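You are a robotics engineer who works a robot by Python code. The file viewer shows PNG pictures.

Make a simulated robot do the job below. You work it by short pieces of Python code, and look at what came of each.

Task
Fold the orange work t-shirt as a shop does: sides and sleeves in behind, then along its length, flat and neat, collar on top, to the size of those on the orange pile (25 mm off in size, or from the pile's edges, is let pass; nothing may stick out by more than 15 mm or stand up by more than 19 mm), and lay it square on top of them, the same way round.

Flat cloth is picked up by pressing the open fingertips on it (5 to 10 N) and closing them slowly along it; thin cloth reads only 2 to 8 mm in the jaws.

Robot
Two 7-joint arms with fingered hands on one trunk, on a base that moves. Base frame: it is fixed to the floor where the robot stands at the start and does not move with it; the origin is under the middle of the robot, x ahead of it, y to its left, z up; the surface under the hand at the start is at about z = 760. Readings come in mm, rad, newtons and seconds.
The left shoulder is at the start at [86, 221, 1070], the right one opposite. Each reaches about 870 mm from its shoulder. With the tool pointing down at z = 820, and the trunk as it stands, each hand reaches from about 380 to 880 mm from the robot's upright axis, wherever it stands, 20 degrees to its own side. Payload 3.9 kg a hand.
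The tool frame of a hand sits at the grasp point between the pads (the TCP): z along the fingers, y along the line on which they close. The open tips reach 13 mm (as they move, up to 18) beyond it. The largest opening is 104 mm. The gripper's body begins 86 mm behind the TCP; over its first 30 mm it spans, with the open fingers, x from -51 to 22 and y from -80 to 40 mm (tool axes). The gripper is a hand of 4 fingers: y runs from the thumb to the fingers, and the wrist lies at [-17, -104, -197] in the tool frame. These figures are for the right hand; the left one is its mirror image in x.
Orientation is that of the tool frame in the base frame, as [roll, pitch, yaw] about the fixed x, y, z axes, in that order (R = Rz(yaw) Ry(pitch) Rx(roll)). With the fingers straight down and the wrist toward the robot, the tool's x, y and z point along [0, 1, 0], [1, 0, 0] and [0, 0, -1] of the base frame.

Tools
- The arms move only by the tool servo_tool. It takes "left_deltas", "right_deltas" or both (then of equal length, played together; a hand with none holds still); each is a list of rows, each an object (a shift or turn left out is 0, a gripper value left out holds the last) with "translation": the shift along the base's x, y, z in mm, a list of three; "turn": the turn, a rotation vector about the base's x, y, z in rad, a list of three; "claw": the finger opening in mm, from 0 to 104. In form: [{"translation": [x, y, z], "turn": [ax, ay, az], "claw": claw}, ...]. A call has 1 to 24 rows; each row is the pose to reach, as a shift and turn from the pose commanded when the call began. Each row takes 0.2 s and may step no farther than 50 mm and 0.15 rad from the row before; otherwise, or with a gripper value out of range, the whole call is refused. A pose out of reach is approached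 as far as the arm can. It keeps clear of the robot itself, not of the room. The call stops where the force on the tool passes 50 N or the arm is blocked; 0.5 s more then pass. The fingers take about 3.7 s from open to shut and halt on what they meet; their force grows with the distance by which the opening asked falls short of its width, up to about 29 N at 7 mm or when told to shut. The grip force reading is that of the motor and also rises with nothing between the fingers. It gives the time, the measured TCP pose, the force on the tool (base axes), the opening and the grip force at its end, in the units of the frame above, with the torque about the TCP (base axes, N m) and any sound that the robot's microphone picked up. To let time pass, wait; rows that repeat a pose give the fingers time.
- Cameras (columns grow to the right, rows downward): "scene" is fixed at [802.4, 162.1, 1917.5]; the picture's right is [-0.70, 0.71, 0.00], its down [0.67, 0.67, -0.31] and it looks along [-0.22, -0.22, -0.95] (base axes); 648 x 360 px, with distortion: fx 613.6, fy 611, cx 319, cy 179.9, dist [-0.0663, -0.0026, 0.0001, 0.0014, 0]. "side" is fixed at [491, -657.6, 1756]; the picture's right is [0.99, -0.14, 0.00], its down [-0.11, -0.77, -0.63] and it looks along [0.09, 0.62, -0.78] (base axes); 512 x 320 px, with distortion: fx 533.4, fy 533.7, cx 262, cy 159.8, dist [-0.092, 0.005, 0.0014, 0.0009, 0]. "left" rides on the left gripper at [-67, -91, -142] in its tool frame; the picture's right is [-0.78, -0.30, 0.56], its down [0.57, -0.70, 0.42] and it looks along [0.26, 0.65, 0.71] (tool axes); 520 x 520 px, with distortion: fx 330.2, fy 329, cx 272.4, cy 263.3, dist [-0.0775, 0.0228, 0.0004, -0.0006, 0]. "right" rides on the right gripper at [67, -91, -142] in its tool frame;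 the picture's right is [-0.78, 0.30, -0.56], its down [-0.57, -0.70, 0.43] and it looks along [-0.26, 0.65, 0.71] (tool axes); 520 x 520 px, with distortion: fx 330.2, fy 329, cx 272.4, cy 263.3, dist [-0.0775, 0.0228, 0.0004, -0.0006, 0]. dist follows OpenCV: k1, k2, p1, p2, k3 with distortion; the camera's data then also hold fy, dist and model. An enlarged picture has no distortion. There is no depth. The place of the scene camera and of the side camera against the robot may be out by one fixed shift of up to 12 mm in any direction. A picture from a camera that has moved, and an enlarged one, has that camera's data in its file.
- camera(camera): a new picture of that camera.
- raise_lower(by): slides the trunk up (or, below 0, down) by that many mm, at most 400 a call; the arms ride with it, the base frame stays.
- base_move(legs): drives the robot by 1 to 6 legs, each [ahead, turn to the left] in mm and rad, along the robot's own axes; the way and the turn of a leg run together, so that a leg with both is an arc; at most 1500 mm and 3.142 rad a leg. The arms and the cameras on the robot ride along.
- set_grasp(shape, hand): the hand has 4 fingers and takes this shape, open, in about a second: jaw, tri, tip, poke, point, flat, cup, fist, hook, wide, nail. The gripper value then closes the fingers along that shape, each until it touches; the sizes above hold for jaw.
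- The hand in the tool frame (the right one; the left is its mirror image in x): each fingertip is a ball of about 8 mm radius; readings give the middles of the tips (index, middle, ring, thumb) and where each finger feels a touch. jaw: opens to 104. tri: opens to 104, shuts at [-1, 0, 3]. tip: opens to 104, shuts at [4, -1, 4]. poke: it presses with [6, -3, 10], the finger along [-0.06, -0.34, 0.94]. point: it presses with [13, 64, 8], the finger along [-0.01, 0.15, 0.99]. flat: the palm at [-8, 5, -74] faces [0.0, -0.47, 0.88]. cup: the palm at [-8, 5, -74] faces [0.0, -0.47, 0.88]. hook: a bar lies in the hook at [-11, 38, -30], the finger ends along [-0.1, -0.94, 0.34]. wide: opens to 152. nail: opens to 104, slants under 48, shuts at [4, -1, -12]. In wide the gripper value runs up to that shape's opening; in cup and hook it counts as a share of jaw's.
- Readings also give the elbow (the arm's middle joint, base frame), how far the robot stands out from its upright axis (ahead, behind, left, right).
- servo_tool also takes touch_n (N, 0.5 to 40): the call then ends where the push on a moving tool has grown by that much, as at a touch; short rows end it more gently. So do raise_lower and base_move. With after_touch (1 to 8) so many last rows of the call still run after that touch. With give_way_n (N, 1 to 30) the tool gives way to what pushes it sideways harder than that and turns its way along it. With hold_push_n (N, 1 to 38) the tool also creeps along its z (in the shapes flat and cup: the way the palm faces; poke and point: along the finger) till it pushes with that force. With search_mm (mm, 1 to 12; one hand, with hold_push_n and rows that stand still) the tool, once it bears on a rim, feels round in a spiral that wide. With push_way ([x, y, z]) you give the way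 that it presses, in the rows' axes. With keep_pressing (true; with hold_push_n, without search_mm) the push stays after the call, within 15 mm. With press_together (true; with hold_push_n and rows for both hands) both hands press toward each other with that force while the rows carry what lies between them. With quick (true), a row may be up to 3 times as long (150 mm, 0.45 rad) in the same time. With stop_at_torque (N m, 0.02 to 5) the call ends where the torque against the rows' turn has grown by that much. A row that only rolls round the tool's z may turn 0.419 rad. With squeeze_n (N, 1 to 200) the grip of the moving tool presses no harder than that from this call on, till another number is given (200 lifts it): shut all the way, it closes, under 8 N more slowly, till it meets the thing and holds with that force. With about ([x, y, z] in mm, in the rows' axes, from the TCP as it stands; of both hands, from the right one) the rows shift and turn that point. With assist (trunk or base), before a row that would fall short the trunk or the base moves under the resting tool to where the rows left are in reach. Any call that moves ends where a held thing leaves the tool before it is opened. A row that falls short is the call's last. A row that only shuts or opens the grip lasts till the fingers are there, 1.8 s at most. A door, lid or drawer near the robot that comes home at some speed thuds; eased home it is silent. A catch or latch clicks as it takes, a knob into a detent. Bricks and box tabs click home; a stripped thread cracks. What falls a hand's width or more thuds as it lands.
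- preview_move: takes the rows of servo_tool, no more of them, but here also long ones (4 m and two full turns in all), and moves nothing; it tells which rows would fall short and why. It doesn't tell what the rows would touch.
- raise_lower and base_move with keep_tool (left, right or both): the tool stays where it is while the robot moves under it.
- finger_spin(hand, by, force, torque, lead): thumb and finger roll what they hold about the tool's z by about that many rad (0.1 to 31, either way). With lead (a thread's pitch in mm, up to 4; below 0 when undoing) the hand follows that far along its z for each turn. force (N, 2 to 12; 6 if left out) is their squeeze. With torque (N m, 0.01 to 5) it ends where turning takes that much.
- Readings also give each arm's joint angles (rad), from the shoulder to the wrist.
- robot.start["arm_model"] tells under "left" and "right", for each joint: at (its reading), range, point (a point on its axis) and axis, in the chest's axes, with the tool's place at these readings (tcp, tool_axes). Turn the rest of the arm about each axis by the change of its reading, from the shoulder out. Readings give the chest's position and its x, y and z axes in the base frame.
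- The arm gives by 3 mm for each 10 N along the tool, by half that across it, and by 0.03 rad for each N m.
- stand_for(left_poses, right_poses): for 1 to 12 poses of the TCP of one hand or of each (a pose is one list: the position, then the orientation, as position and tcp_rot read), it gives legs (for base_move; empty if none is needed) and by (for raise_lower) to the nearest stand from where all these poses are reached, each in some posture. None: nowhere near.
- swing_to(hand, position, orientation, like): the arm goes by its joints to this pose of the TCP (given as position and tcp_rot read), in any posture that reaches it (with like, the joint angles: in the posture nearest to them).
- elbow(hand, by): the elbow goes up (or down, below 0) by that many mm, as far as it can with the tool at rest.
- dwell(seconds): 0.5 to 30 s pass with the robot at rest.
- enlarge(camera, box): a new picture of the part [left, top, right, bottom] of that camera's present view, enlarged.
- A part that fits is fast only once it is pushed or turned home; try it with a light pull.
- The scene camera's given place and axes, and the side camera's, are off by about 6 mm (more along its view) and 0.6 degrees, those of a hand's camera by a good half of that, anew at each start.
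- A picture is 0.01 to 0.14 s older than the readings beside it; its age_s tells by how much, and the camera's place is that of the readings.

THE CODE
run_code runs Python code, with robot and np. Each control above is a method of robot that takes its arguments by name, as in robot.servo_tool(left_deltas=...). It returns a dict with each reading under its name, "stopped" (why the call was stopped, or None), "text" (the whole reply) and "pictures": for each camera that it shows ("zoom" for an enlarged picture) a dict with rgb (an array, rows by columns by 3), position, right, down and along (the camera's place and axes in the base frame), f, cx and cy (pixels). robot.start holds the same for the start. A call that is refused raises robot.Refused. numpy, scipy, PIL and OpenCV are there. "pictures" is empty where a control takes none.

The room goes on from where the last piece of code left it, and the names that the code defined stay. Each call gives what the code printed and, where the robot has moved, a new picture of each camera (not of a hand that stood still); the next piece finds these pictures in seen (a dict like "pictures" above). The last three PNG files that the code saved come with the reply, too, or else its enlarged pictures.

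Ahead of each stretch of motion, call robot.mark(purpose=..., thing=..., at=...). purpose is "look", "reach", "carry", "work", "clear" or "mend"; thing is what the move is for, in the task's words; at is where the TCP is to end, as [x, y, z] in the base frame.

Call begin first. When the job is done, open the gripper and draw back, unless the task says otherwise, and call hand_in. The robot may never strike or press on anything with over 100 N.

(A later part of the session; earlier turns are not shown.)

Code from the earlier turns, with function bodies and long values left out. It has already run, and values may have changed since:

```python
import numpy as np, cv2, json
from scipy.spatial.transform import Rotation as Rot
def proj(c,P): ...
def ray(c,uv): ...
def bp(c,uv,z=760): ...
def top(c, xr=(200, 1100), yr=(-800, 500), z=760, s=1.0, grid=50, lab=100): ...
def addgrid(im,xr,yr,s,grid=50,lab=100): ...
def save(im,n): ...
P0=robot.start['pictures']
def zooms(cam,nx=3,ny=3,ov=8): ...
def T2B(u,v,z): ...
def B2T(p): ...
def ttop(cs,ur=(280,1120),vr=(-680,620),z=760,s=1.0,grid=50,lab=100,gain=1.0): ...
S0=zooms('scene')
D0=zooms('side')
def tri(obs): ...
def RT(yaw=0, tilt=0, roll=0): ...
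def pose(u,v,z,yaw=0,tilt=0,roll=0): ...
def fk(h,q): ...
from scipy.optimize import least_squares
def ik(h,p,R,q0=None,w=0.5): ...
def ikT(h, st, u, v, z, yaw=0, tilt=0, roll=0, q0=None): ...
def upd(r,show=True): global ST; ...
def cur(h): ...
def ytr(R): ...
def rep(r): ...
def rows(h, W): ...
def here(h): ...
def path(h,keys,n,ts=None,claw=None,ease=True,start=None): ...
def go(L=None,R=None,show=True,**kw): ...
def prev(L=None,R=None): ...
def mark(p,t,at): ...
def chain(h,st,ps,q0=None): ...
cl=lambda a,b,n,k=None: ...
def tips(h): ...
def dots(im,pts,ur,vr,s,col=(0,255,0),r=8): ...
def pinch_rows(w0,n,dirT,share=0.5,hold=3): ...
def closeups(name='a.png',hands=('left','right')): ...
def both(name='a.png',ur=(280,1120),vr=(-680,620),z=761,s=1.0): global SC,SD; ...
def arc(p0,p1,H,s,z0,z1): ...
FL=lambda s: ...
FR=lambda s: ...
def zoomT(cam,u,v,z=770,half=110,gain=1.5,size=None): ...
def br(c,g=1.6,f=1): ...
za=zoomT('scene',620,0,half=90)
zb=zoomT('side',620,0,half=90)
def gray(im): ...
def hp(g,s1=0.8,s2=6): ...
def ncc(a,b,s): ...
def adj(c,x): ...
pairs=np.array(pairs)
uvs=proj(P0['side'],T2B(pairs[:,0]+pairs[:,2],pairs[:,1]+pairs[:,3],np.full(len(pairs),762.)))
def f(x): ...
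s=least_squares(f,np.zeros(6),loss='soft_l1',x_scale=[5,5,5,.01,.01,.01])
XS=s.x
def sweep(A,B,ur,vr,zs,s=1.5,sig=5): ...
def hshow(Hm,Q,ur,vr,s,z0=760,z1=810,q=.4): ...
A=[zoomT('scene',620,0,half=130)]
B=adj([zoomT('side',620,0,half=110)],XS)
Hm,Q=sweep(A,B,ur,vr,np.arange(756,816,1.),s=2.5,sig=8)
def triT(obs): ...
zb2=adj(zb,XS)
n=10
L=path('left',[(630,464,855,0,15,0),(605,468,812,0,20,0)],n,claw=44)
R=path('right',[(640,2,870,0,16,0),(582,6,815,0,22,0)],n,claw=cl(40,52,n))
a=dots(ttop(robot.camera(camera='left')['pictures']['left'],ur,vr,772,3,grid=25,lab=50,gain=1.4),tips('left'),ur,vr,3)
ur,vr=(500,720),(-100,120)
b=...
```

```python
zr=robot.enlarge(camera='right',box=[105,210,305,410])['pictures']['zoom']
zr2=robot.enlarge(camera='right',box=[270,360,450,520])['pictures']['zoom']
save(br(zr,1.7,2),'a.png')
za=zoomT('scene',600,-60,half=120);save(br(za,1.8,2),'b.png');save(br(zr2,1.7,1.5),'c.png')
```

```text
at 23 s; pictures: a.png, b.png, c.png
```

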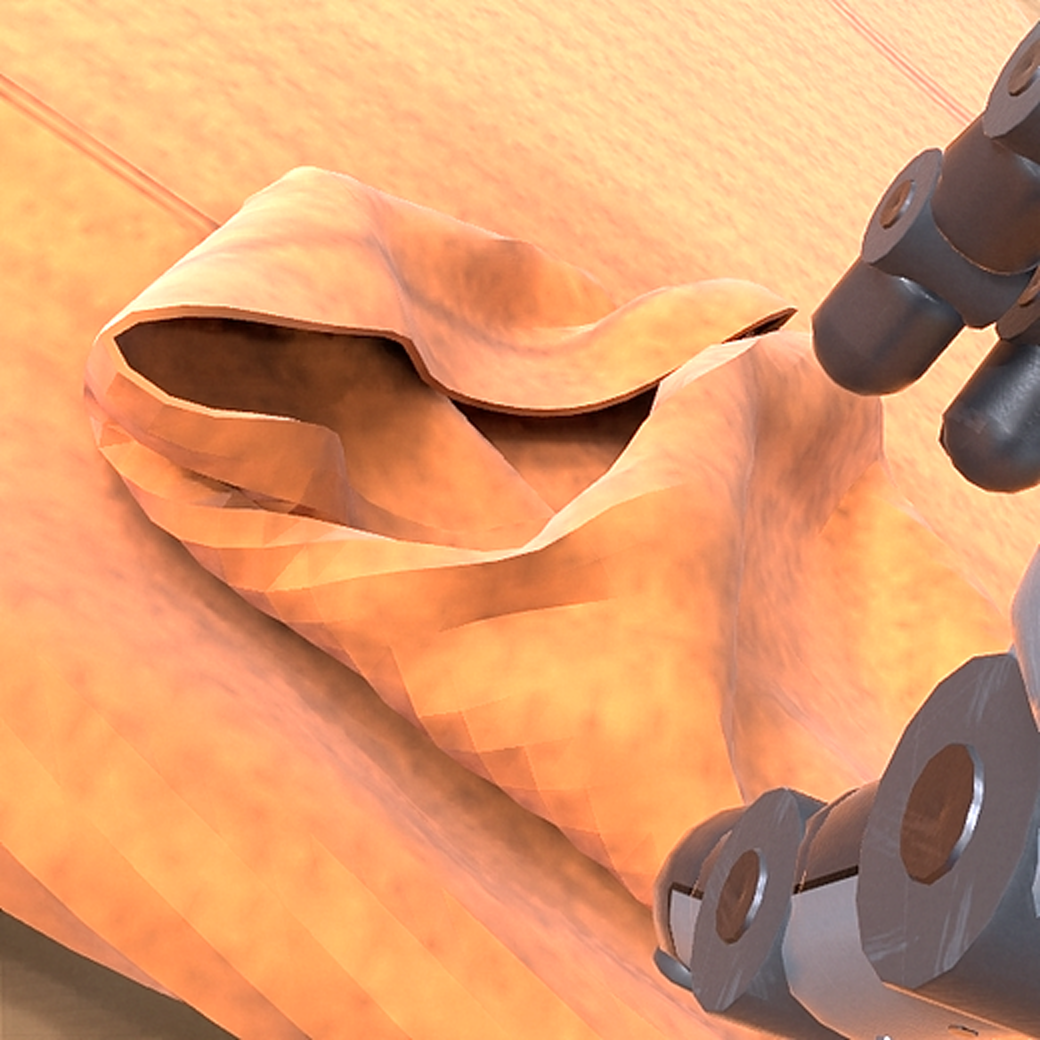

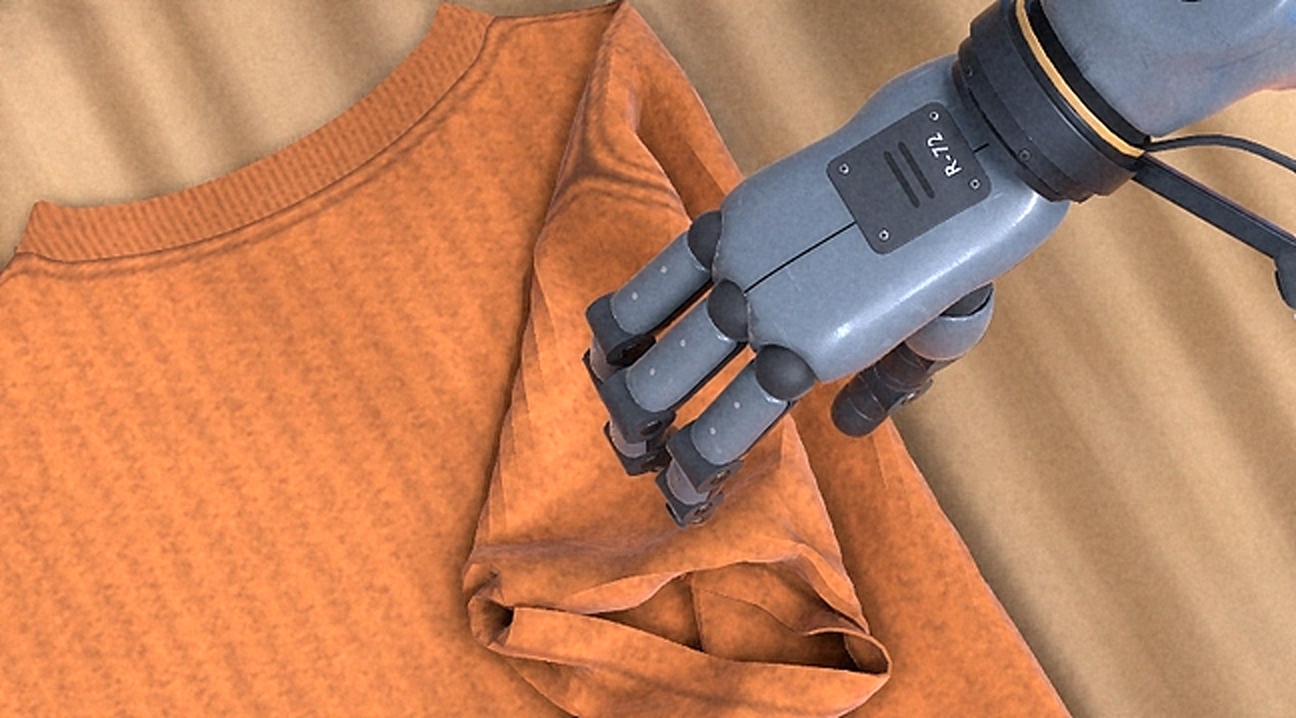

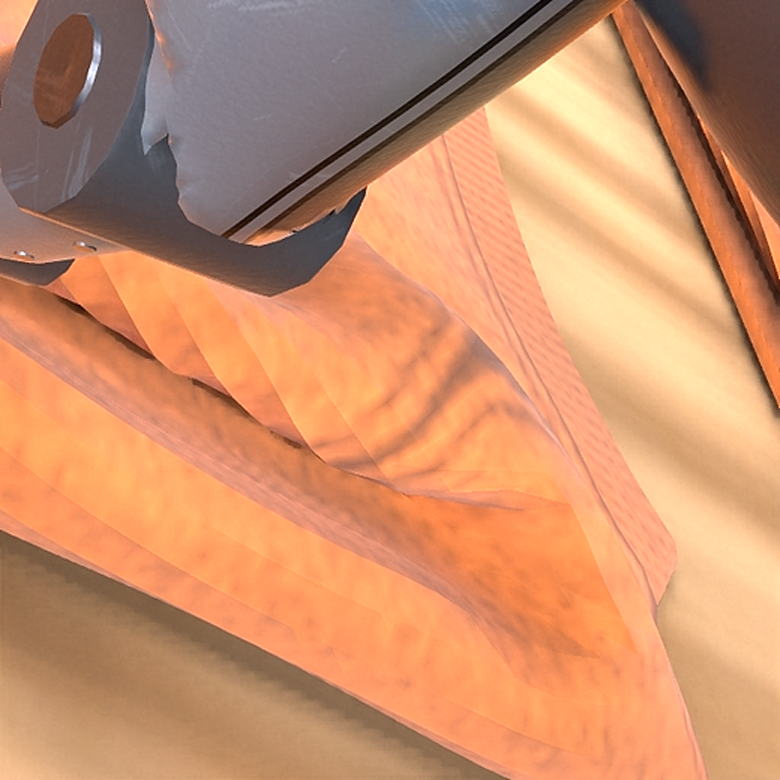

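```python
mark('work','draw the orange t-shirt clear of the wall',(545,30,786))
L=[(607,468,806,0,20,0,None),(609,468,799,0,20,0,None),(609,468,793,0,20,0,None)]+[(609,468,791,0,20,0,None)]*3
R=[(583,19,812,0,22,0,None),(584,29,803,0,22,0,None),(584,30,794,0,22,0,None)]+[(584,30,790,0,22,0,None)]*3
for d in (4,12,22,32,40):
    L.append((609-d*1.25,468,791,0,20,0,None));R.append((584-d,30,790,0,22,0,None))
r=go(L,R,hold_push_n=4,push_way=[0,0,-1])
both()
```

```text
t 25.8 stopped: None
  left T [560.5 468.  788.9] ytr [-0.5 19.9  0.1] F [ 0.3 -0.4  4.6] w 44.6 g 0.1 q [ 0.3   0.83 -0.62  1.46  0.55 -0.34  0.39]
  right T [545.7  30.  785.8] ytr [ 0.3 22.  -0.2] F [ 1.5 -0.2  4.6] w 51.1 g 0.1 q [ 0.21  0.56 -1.01  1.76 -0.58 -1.23  1.58]
  base [3.2 1.1] 15.5 chest z 1212.1
   left joints allow a turn about the tool's z of [0.175, -2.967]
   right joints allow a turn about the tool's z of [1.396, -6.283]
at 26 s; pictures: scene, right, left, side, a.png, b.png
```

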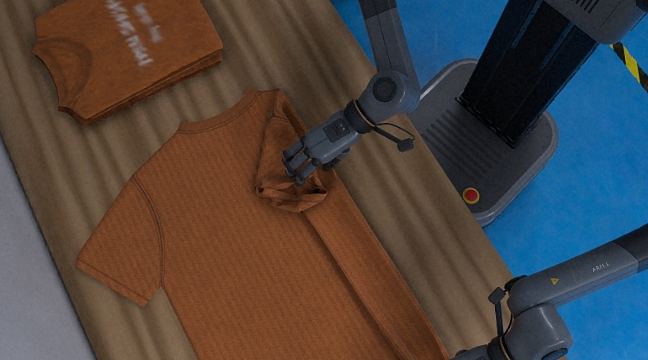

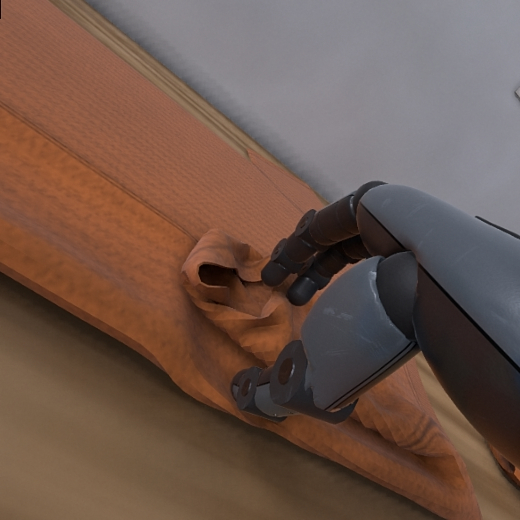

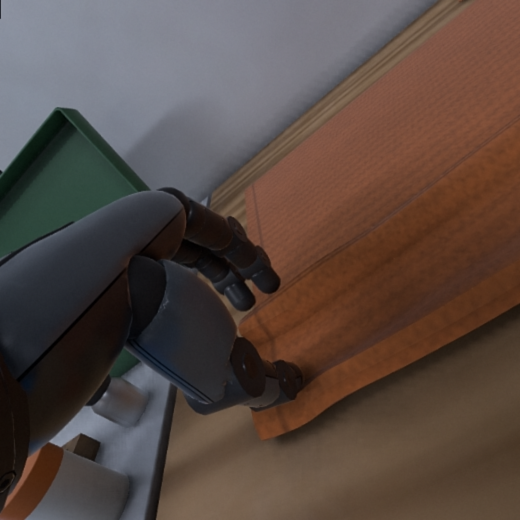

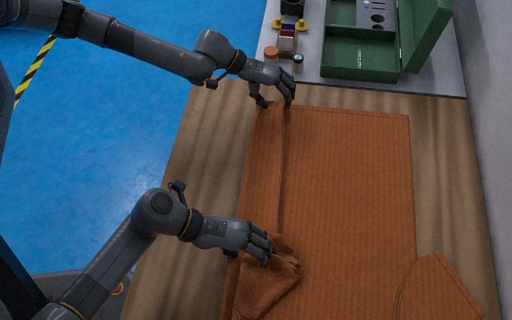

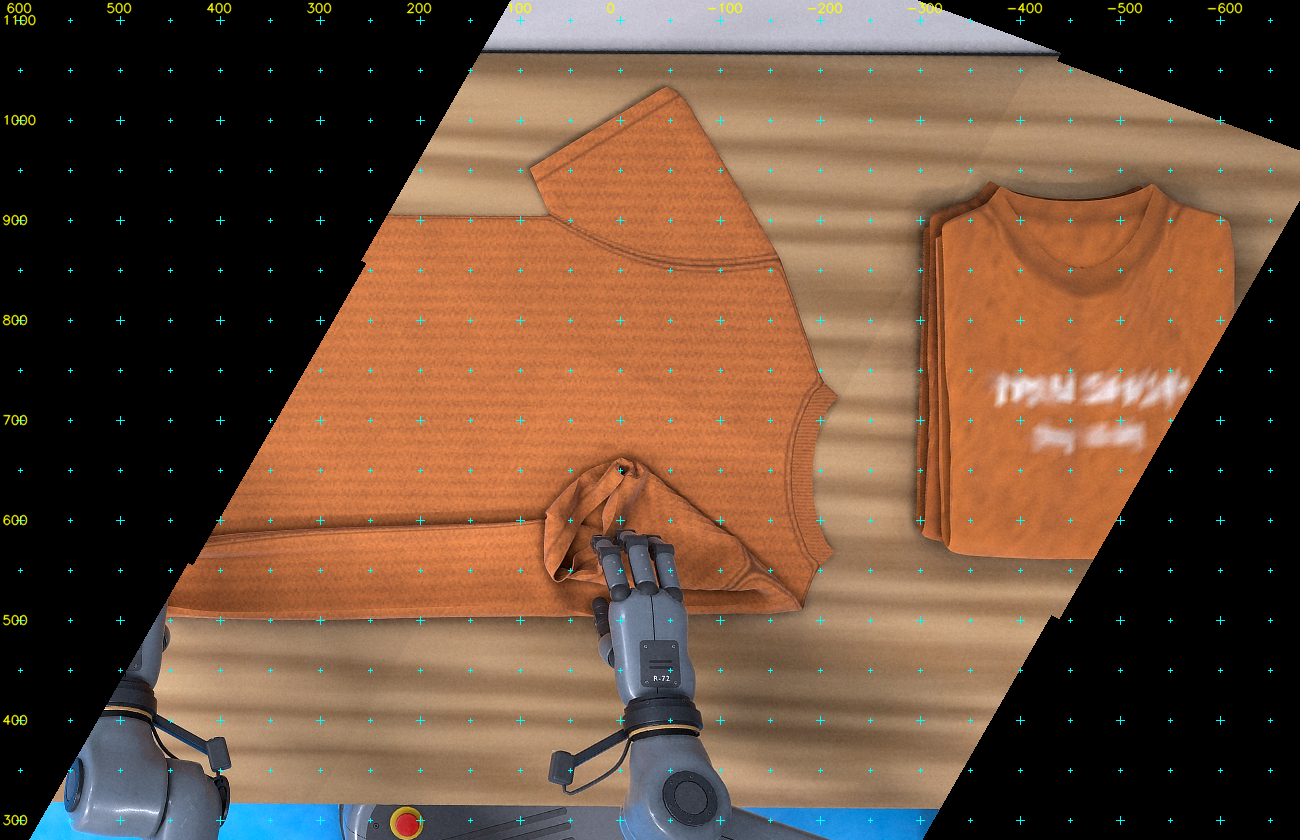

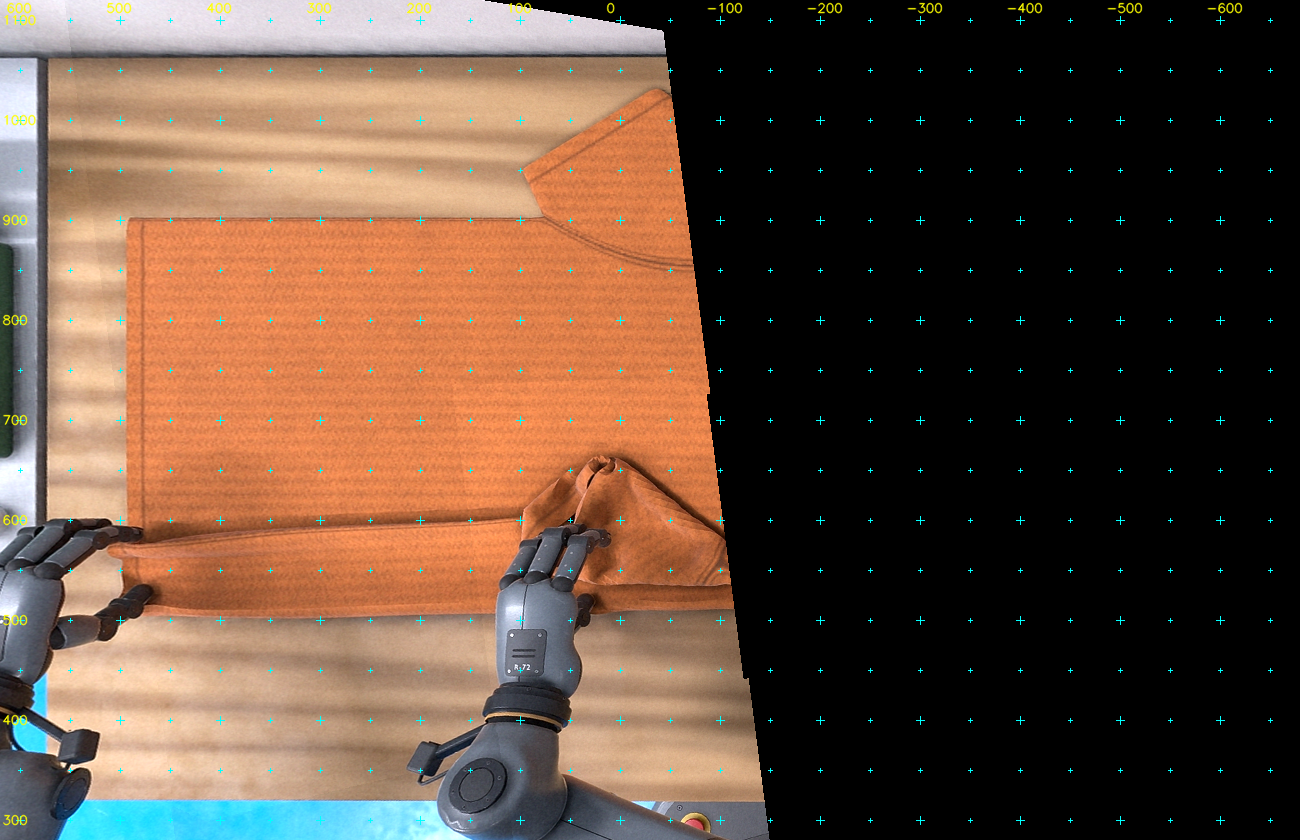

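```python
def slide(dl,dr,n,**kw):
    s=np.arange(1,n+1)/n;s=0.45*s+0.55*s*s*(3-2*s);a={}
    if dl is not None:a['left_deltas']=[{'translation':[float(x) for x in T2B(*dl)*k]} for k in s]
    if dr is not None:a['right_deltas']=[{'translation':[float(x) for x in T2B(*dr)*k]} for k in s]
    return upd(robot.servo_tool(**a,**kw))
mark('work','draw the orange t-shirt clear of the wall',(480,30,786))
slide((-64,0,0),(-66,0,0),7,hold_push_n=4,push_way=[0,0,-1])
both()
zr=robot.enlarge(camera='right',box=[150,210,370,430])['pictures']['zoom'];zl=robot.enlarge(camera='left',box=[200,230,420,450])['pictures']['zoom']
save(np.hstack([br(zl,1.8,1.4),br(zr,1.5,1.4)]),'c.png')
```

```text
t 27.8 stopped: None
  left T [495.9 467.8 788.6] ytr [-0.3 20.   0.1] F [ 0.1 -0.3  3.7] w 44.3 g 0.1 q [ 0.07  0.91 -0.51  1.67  0.46 -0.34  0.44]
  right T [479.   29.6 787.5] ytr [ 0.3 22.  -0.1] F [1.2 0.4 5.6] w 52.9 g 0.1 q [ 0.09  0.56 -1.07  1.88 -0.71 -1.32  1.59]
  base [3.2 1.1] 15.5 chest z 1212.1
   left joints allow a turn about the tool's z of [0.349, -3.665]
   right joints allow a turn about the tool's z of [1.396, -2.269]
at 28 s; pictures: scene, right, left, side, a.png, b.png, c.png
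```

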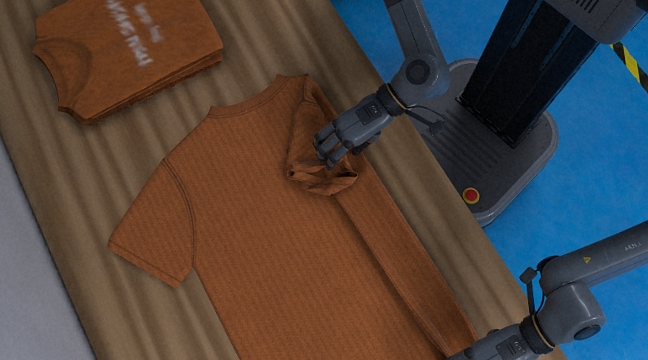

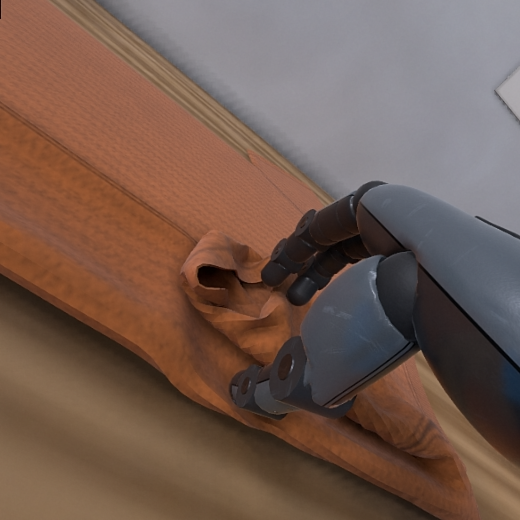

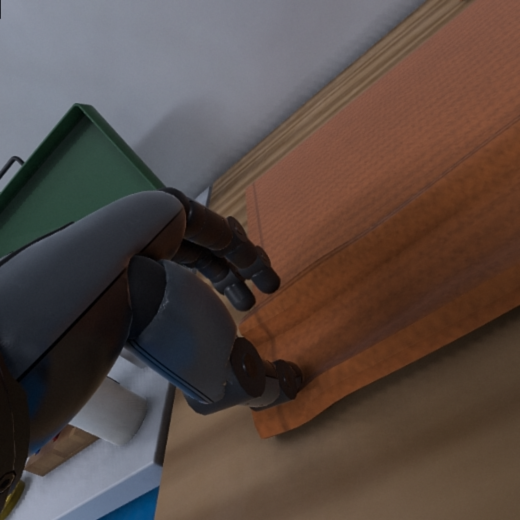

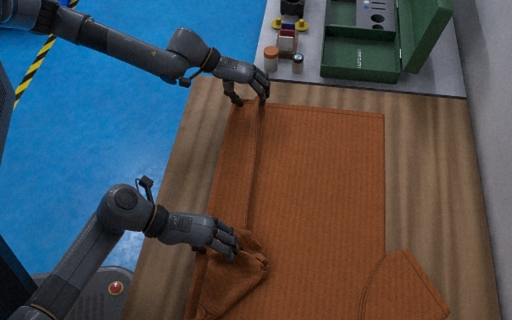

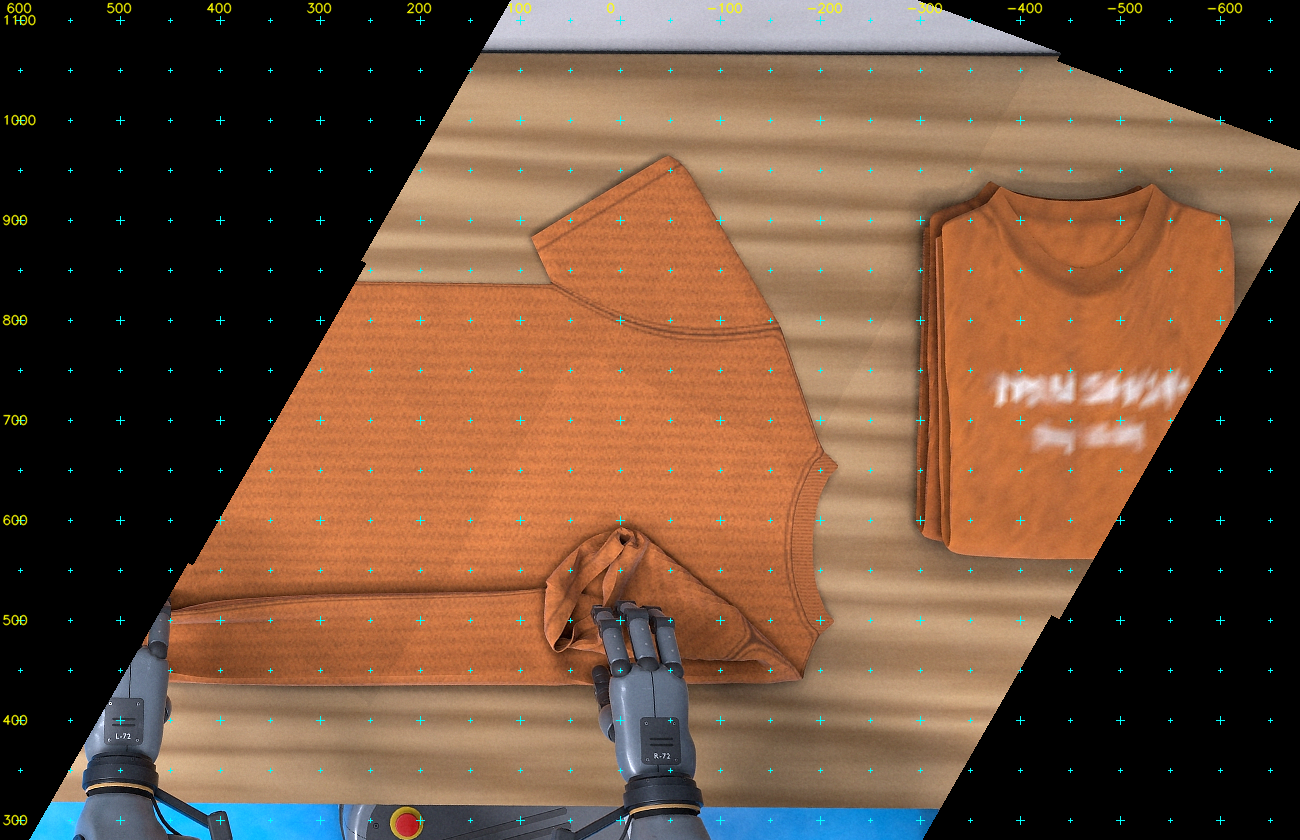

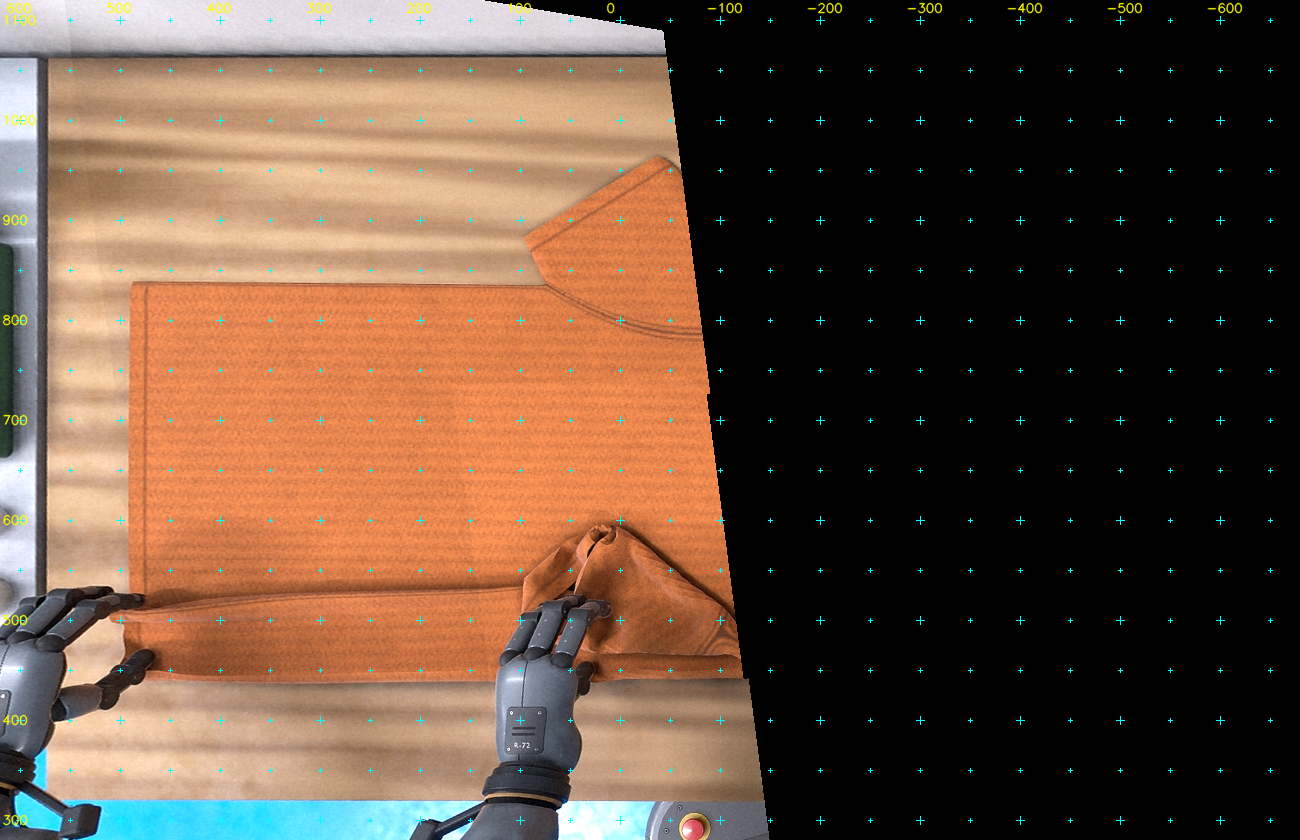

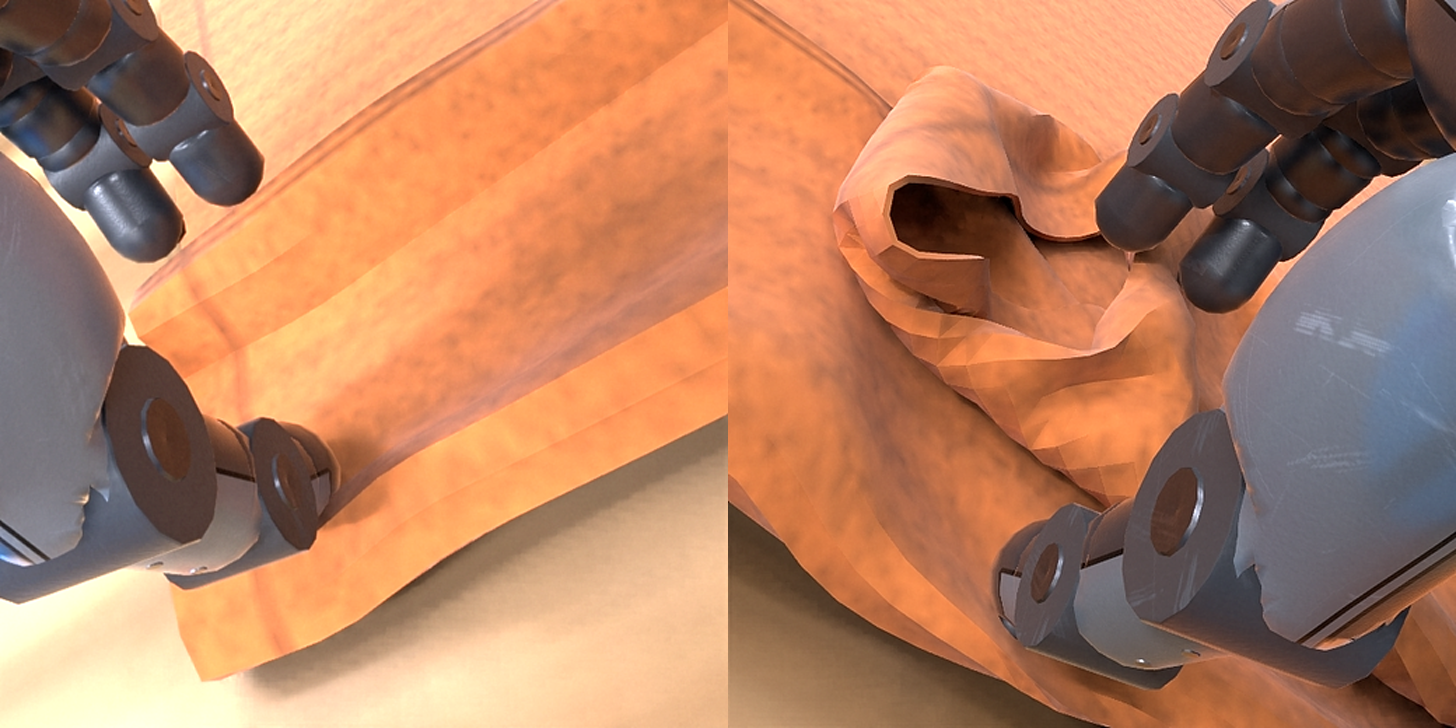

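```python
def fromthumb(tu,v,tz,t,w,yaw=0):
    a=w/2+9;c,s=np.cos(np.radians(t)),np.sin(np.radians(t))
    return (tu+a*c-2.8*s,v,tz+a*s+2.8*c,yaw,t,0,w)
print(tips('left'),tips('right'))
tl=tips('left')[3]
mark('mend','turned-back sleeve and hem edge of the orange t-shirt',(478,32,783))
seq=[(25,40),(30,35),(32,30),(29,26),(22,24),(14,24),(7,25),(2,27),(0,31),(0,35),(0,39),(0,43),(0,43),(0,43)]
L=[fromthumb(tl[0],468,tl[2]+1.2,t,w) for t,w in seq]
R=[]
for i in range(1,15):
    s=min(1,i/11);w=52*(1-s)
    R.append((479-1*s,30+2*s,790-7*s+3*np.sin(np.pi*min(1,s*1.0))*0.6,0,22-14*s,0,w))
r=go(L,R)
zr=robot.enlarge(camera='right',box=[150,210,370,430])['pictures']['zoom'];zl=robot.enlarge(camera='left',box=[200,230,420,450])['pictures']['zoom']
save(np.hstack([br(zl,1.8,1.4),br(zr,1.5,1.4)]),'c.png')
```

```text
[[525.86300097 458.68795449 794.7963644 ]
 [525.13144524 479.09116616 795.06798828]
 [524.02502223 499.58941388 798.71458515]
 [467.67219875 468.40294974 775.88447914]] [[511.4309603   39.88840832 795.89474383]
 [511.20302206  18.68833131 796.45579541]
 [510.29533877  -2.50913608 799.76237788]
 [448.73641866  30.27114533 770.19799888]]
t 29.6 stopped: stopped in row 6 (left hand): the held thing left the tool; the commanded pose is now the measured one
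  left T [487.3 467.2 784.9] ytr [-0.1 19.6 -0.2] F [ 0.1 -0.1  1.2] w 20.9 g 0.0 q [ 0.04  0.92 -0.5   1.68  0.45 -0.33  0.46]
  right T [477.8  31.1 785.6] ytr [ 0.3 15.4 -0.2] F [ 0.1 -0.2  0.2] w 24.8 g 0.0 q [ 0.1   0.55 -1.03  1.92 -0.56 -1.35  1.5 ]
  base [3.2 1.1] 15.5 chest z 1212.0
   left joints allow a turn about the tool's z of [0.349, -3.665]
   right joints allow a turn about the tool's z of [1.222, -1.92]
   stopped in row 6 (left hand) the held thing left the tool; the commanded pose is now the measured one
at 30 s; pictures: scene, right, left, side, c.png
```

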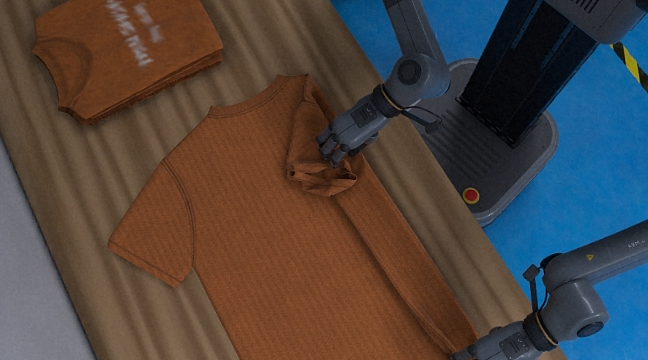

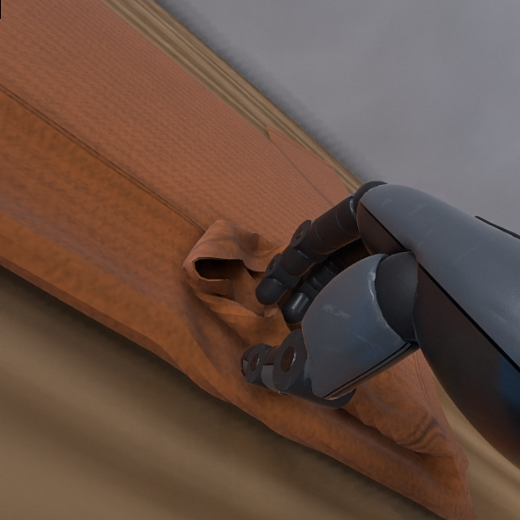

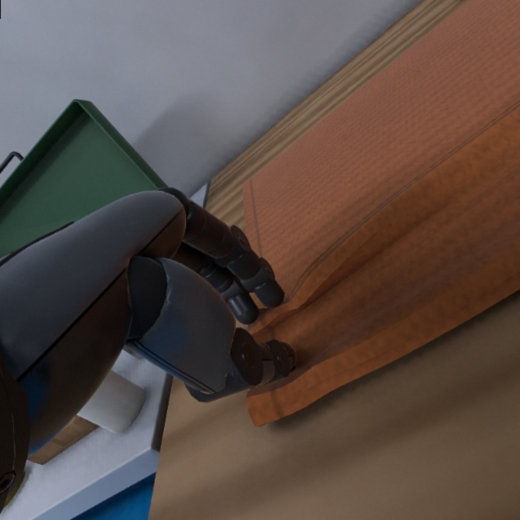

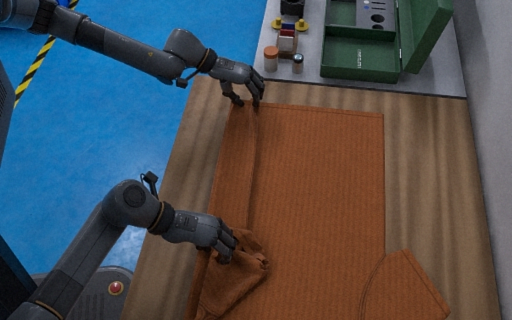

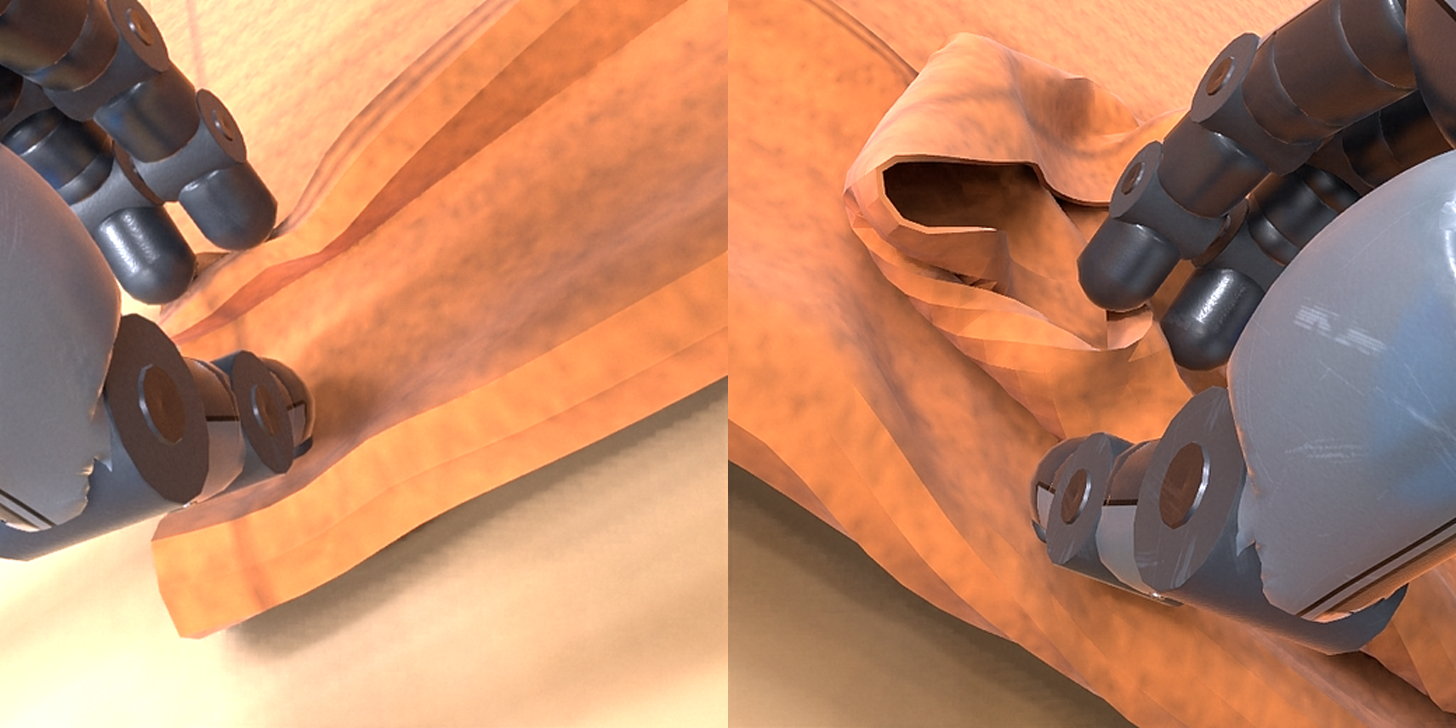

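```python
mark('mend','turned-back sleeve and hem edge of the orange t-shirt',(478,32,782))
seq=[(470,781,22,24),(478,785,25,28),(489,786,26,32),(500,785,26,32),(509,782,26,32),(515,779,24,32),(517,776.5,22,32),(517,775.5,22,32),(517,775.5,22,32)]
L=[fromthumb(u,468,z,t,w) for u,z,t,w in seq]
R=[]
for i in range(1,10):
    s=min(1,i/5);R.append((478,31+s,785-3*s,0,15-7*s,0,24*(1-s)))
r=go(L,R)
zr=robot.enlarge(camera='right',box=[150,210,370,430])['pictures']['zoom'];zl=robot.enlarge(camera='left',box=[200,230,420,450])['pictures']['zoom']
save(np.hstack([br(zl,1.8,1.4),br(zr,1.5,1.4)]),'c.png')
```

```text
t 32.0 stopped: None
  left T [538.9 468.  788.5] ytr [-0.  22.1  0.1] F [-1.1 -0.   1.5] w 30.6 g 0.1 q [ 0.19  0.83 -0.55  1.53  0.46 -0.3   0.43]
  right T [477.7  32.1 782.6] ytr [ 0.2  8.3 -0.1] F [-0.  -0.6  0.4] w 2.9 g 29.4 q [ 0.11  0.53 -0.98  1.94 -0.4  -1.38  1.4 ]
  base [3.2 1.1] 15.5 chest z 1212.0
   left joints allow a turn about the tool's z of [0.349, -3.491]
   right joints allow a turn about the tool's z of [1.222, -5.76]
at 32 s; pictures: scene, right, left, side, c.png
```

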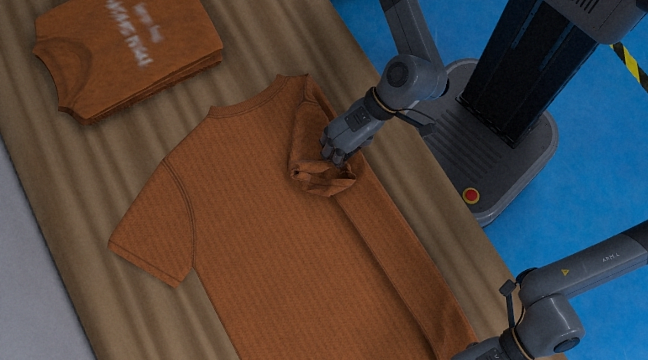

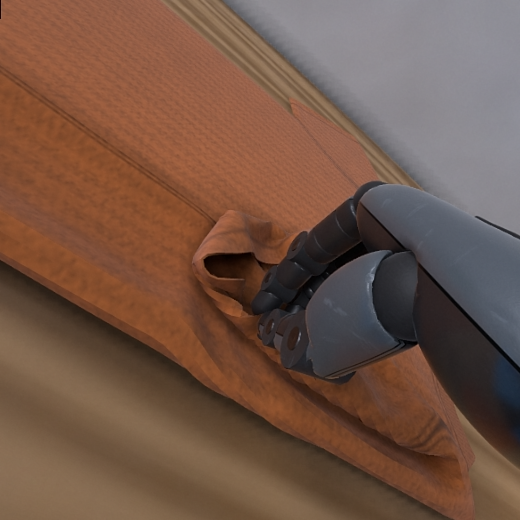

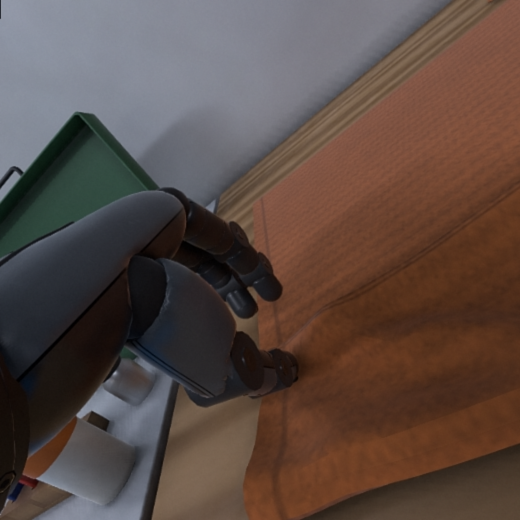

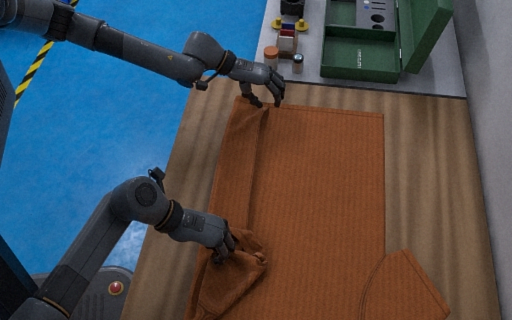

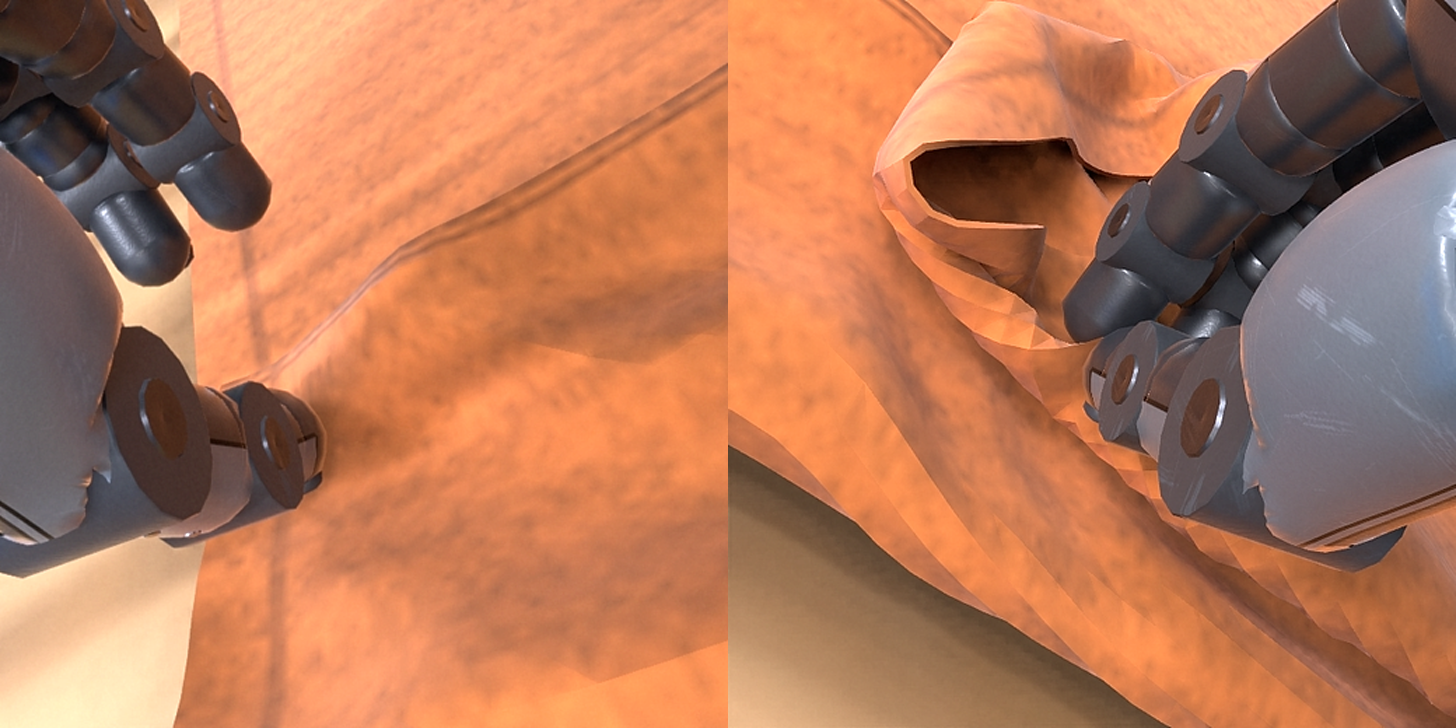

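```python
mark('mend','turned-back sleeve of the orange t-shirt',(626,-51,785))
FR=lambda s:arc((478,32,0,8,0),(626,-51,-45,-22,0),62,s,783,787)
ss=np.linspace(0,0.72,13)[1:]
r=go(None,[FR(s) for s in ss])
za=zoomT('scene',560,-30,half=130);zb=zoomT('side',560,0,half=110)
save(br(za,1.8,2),'a.png');save(br(zb,1.6,2),'b.png')
```

```text
t 35.0 stopped: None
  left T [538.6 467.9 788.6] ytr [-0.  22.1  0.1] F [-0.5 -0.   1.3] w 32.0 g 0.0 q [ 0.19  0.83 -0.55  1.53  0.46 -0.3   0.43]
  right T [599.  -35.8 825.8] ytr [-37.3 -16.8  -0.2] F [ 0.3  0.2 -0.4] w 1.8 g 29.0 q [ 0.39  0.3  -0.44  1.62  0.1  -1.78  1.4 ]
  base [3.2 1.1] 15.5 chest z 1212.3
   right joints allow a turn about the tool's z of [0.873, -3.142]
at 35 s; pictures: scene, right, side, a.png, b.png
```

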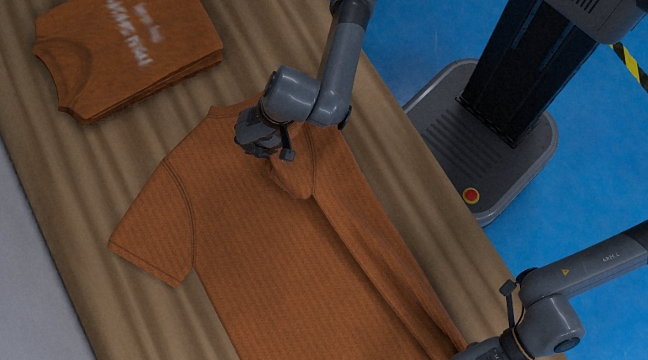

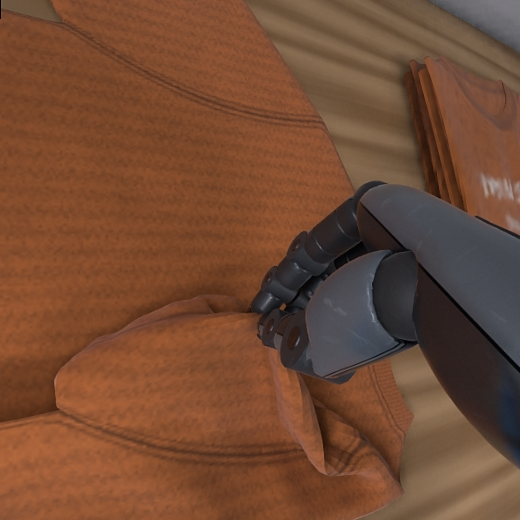

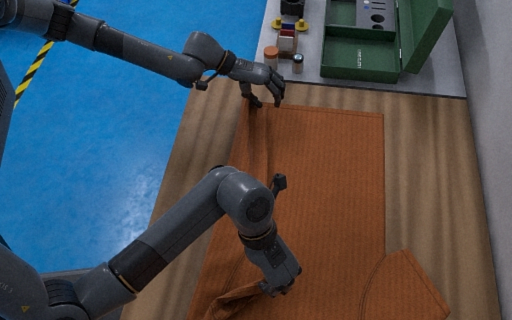

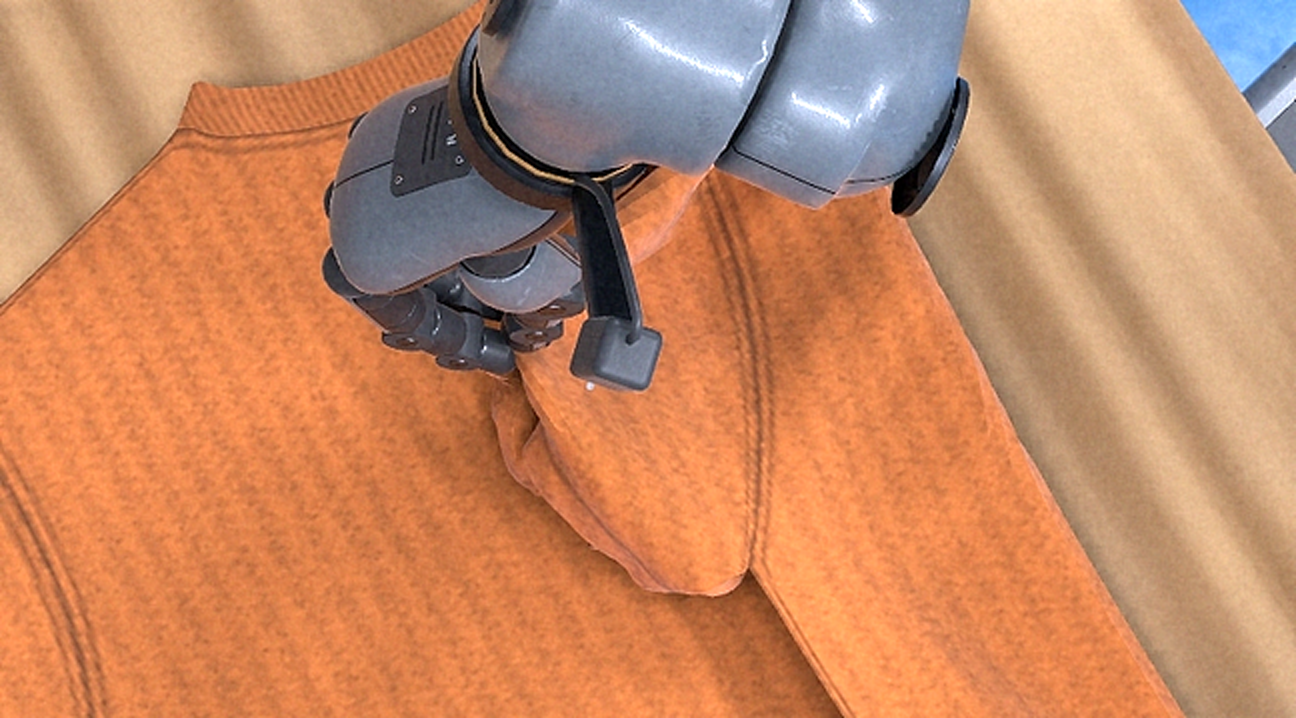

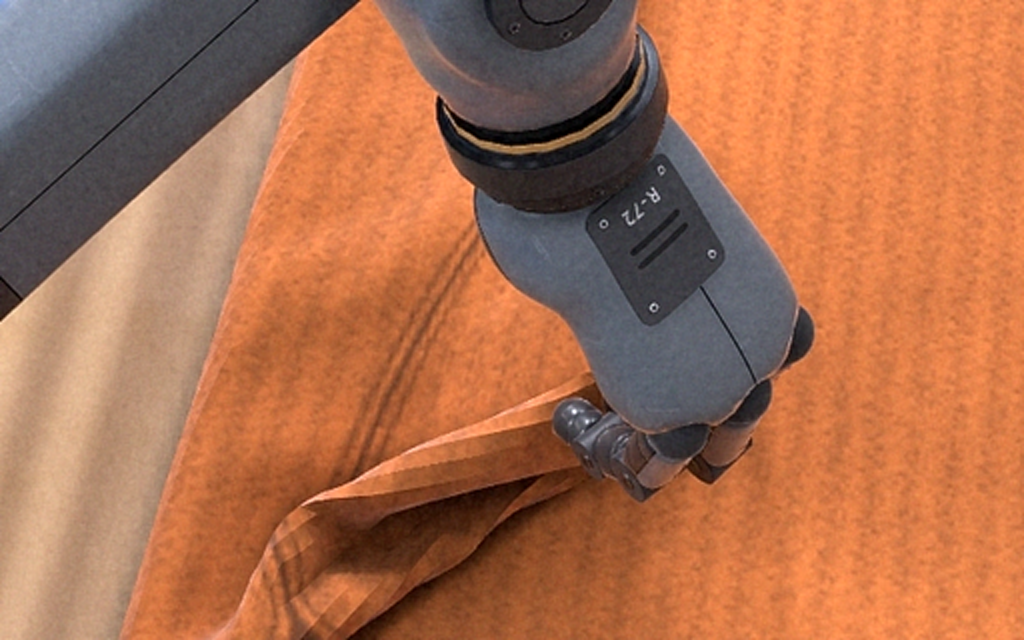

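```python
both(ur=(380,1000),vr=(-330,540),s=1.4)
zr=robot.enlarge(camera='right',box=[200,280,440,520])['pictures']['zoom'];save(br(zr,1.6,1.8),'c.png')
```

```text
at 36 s; pictures: a.png, b.png, c.png
```

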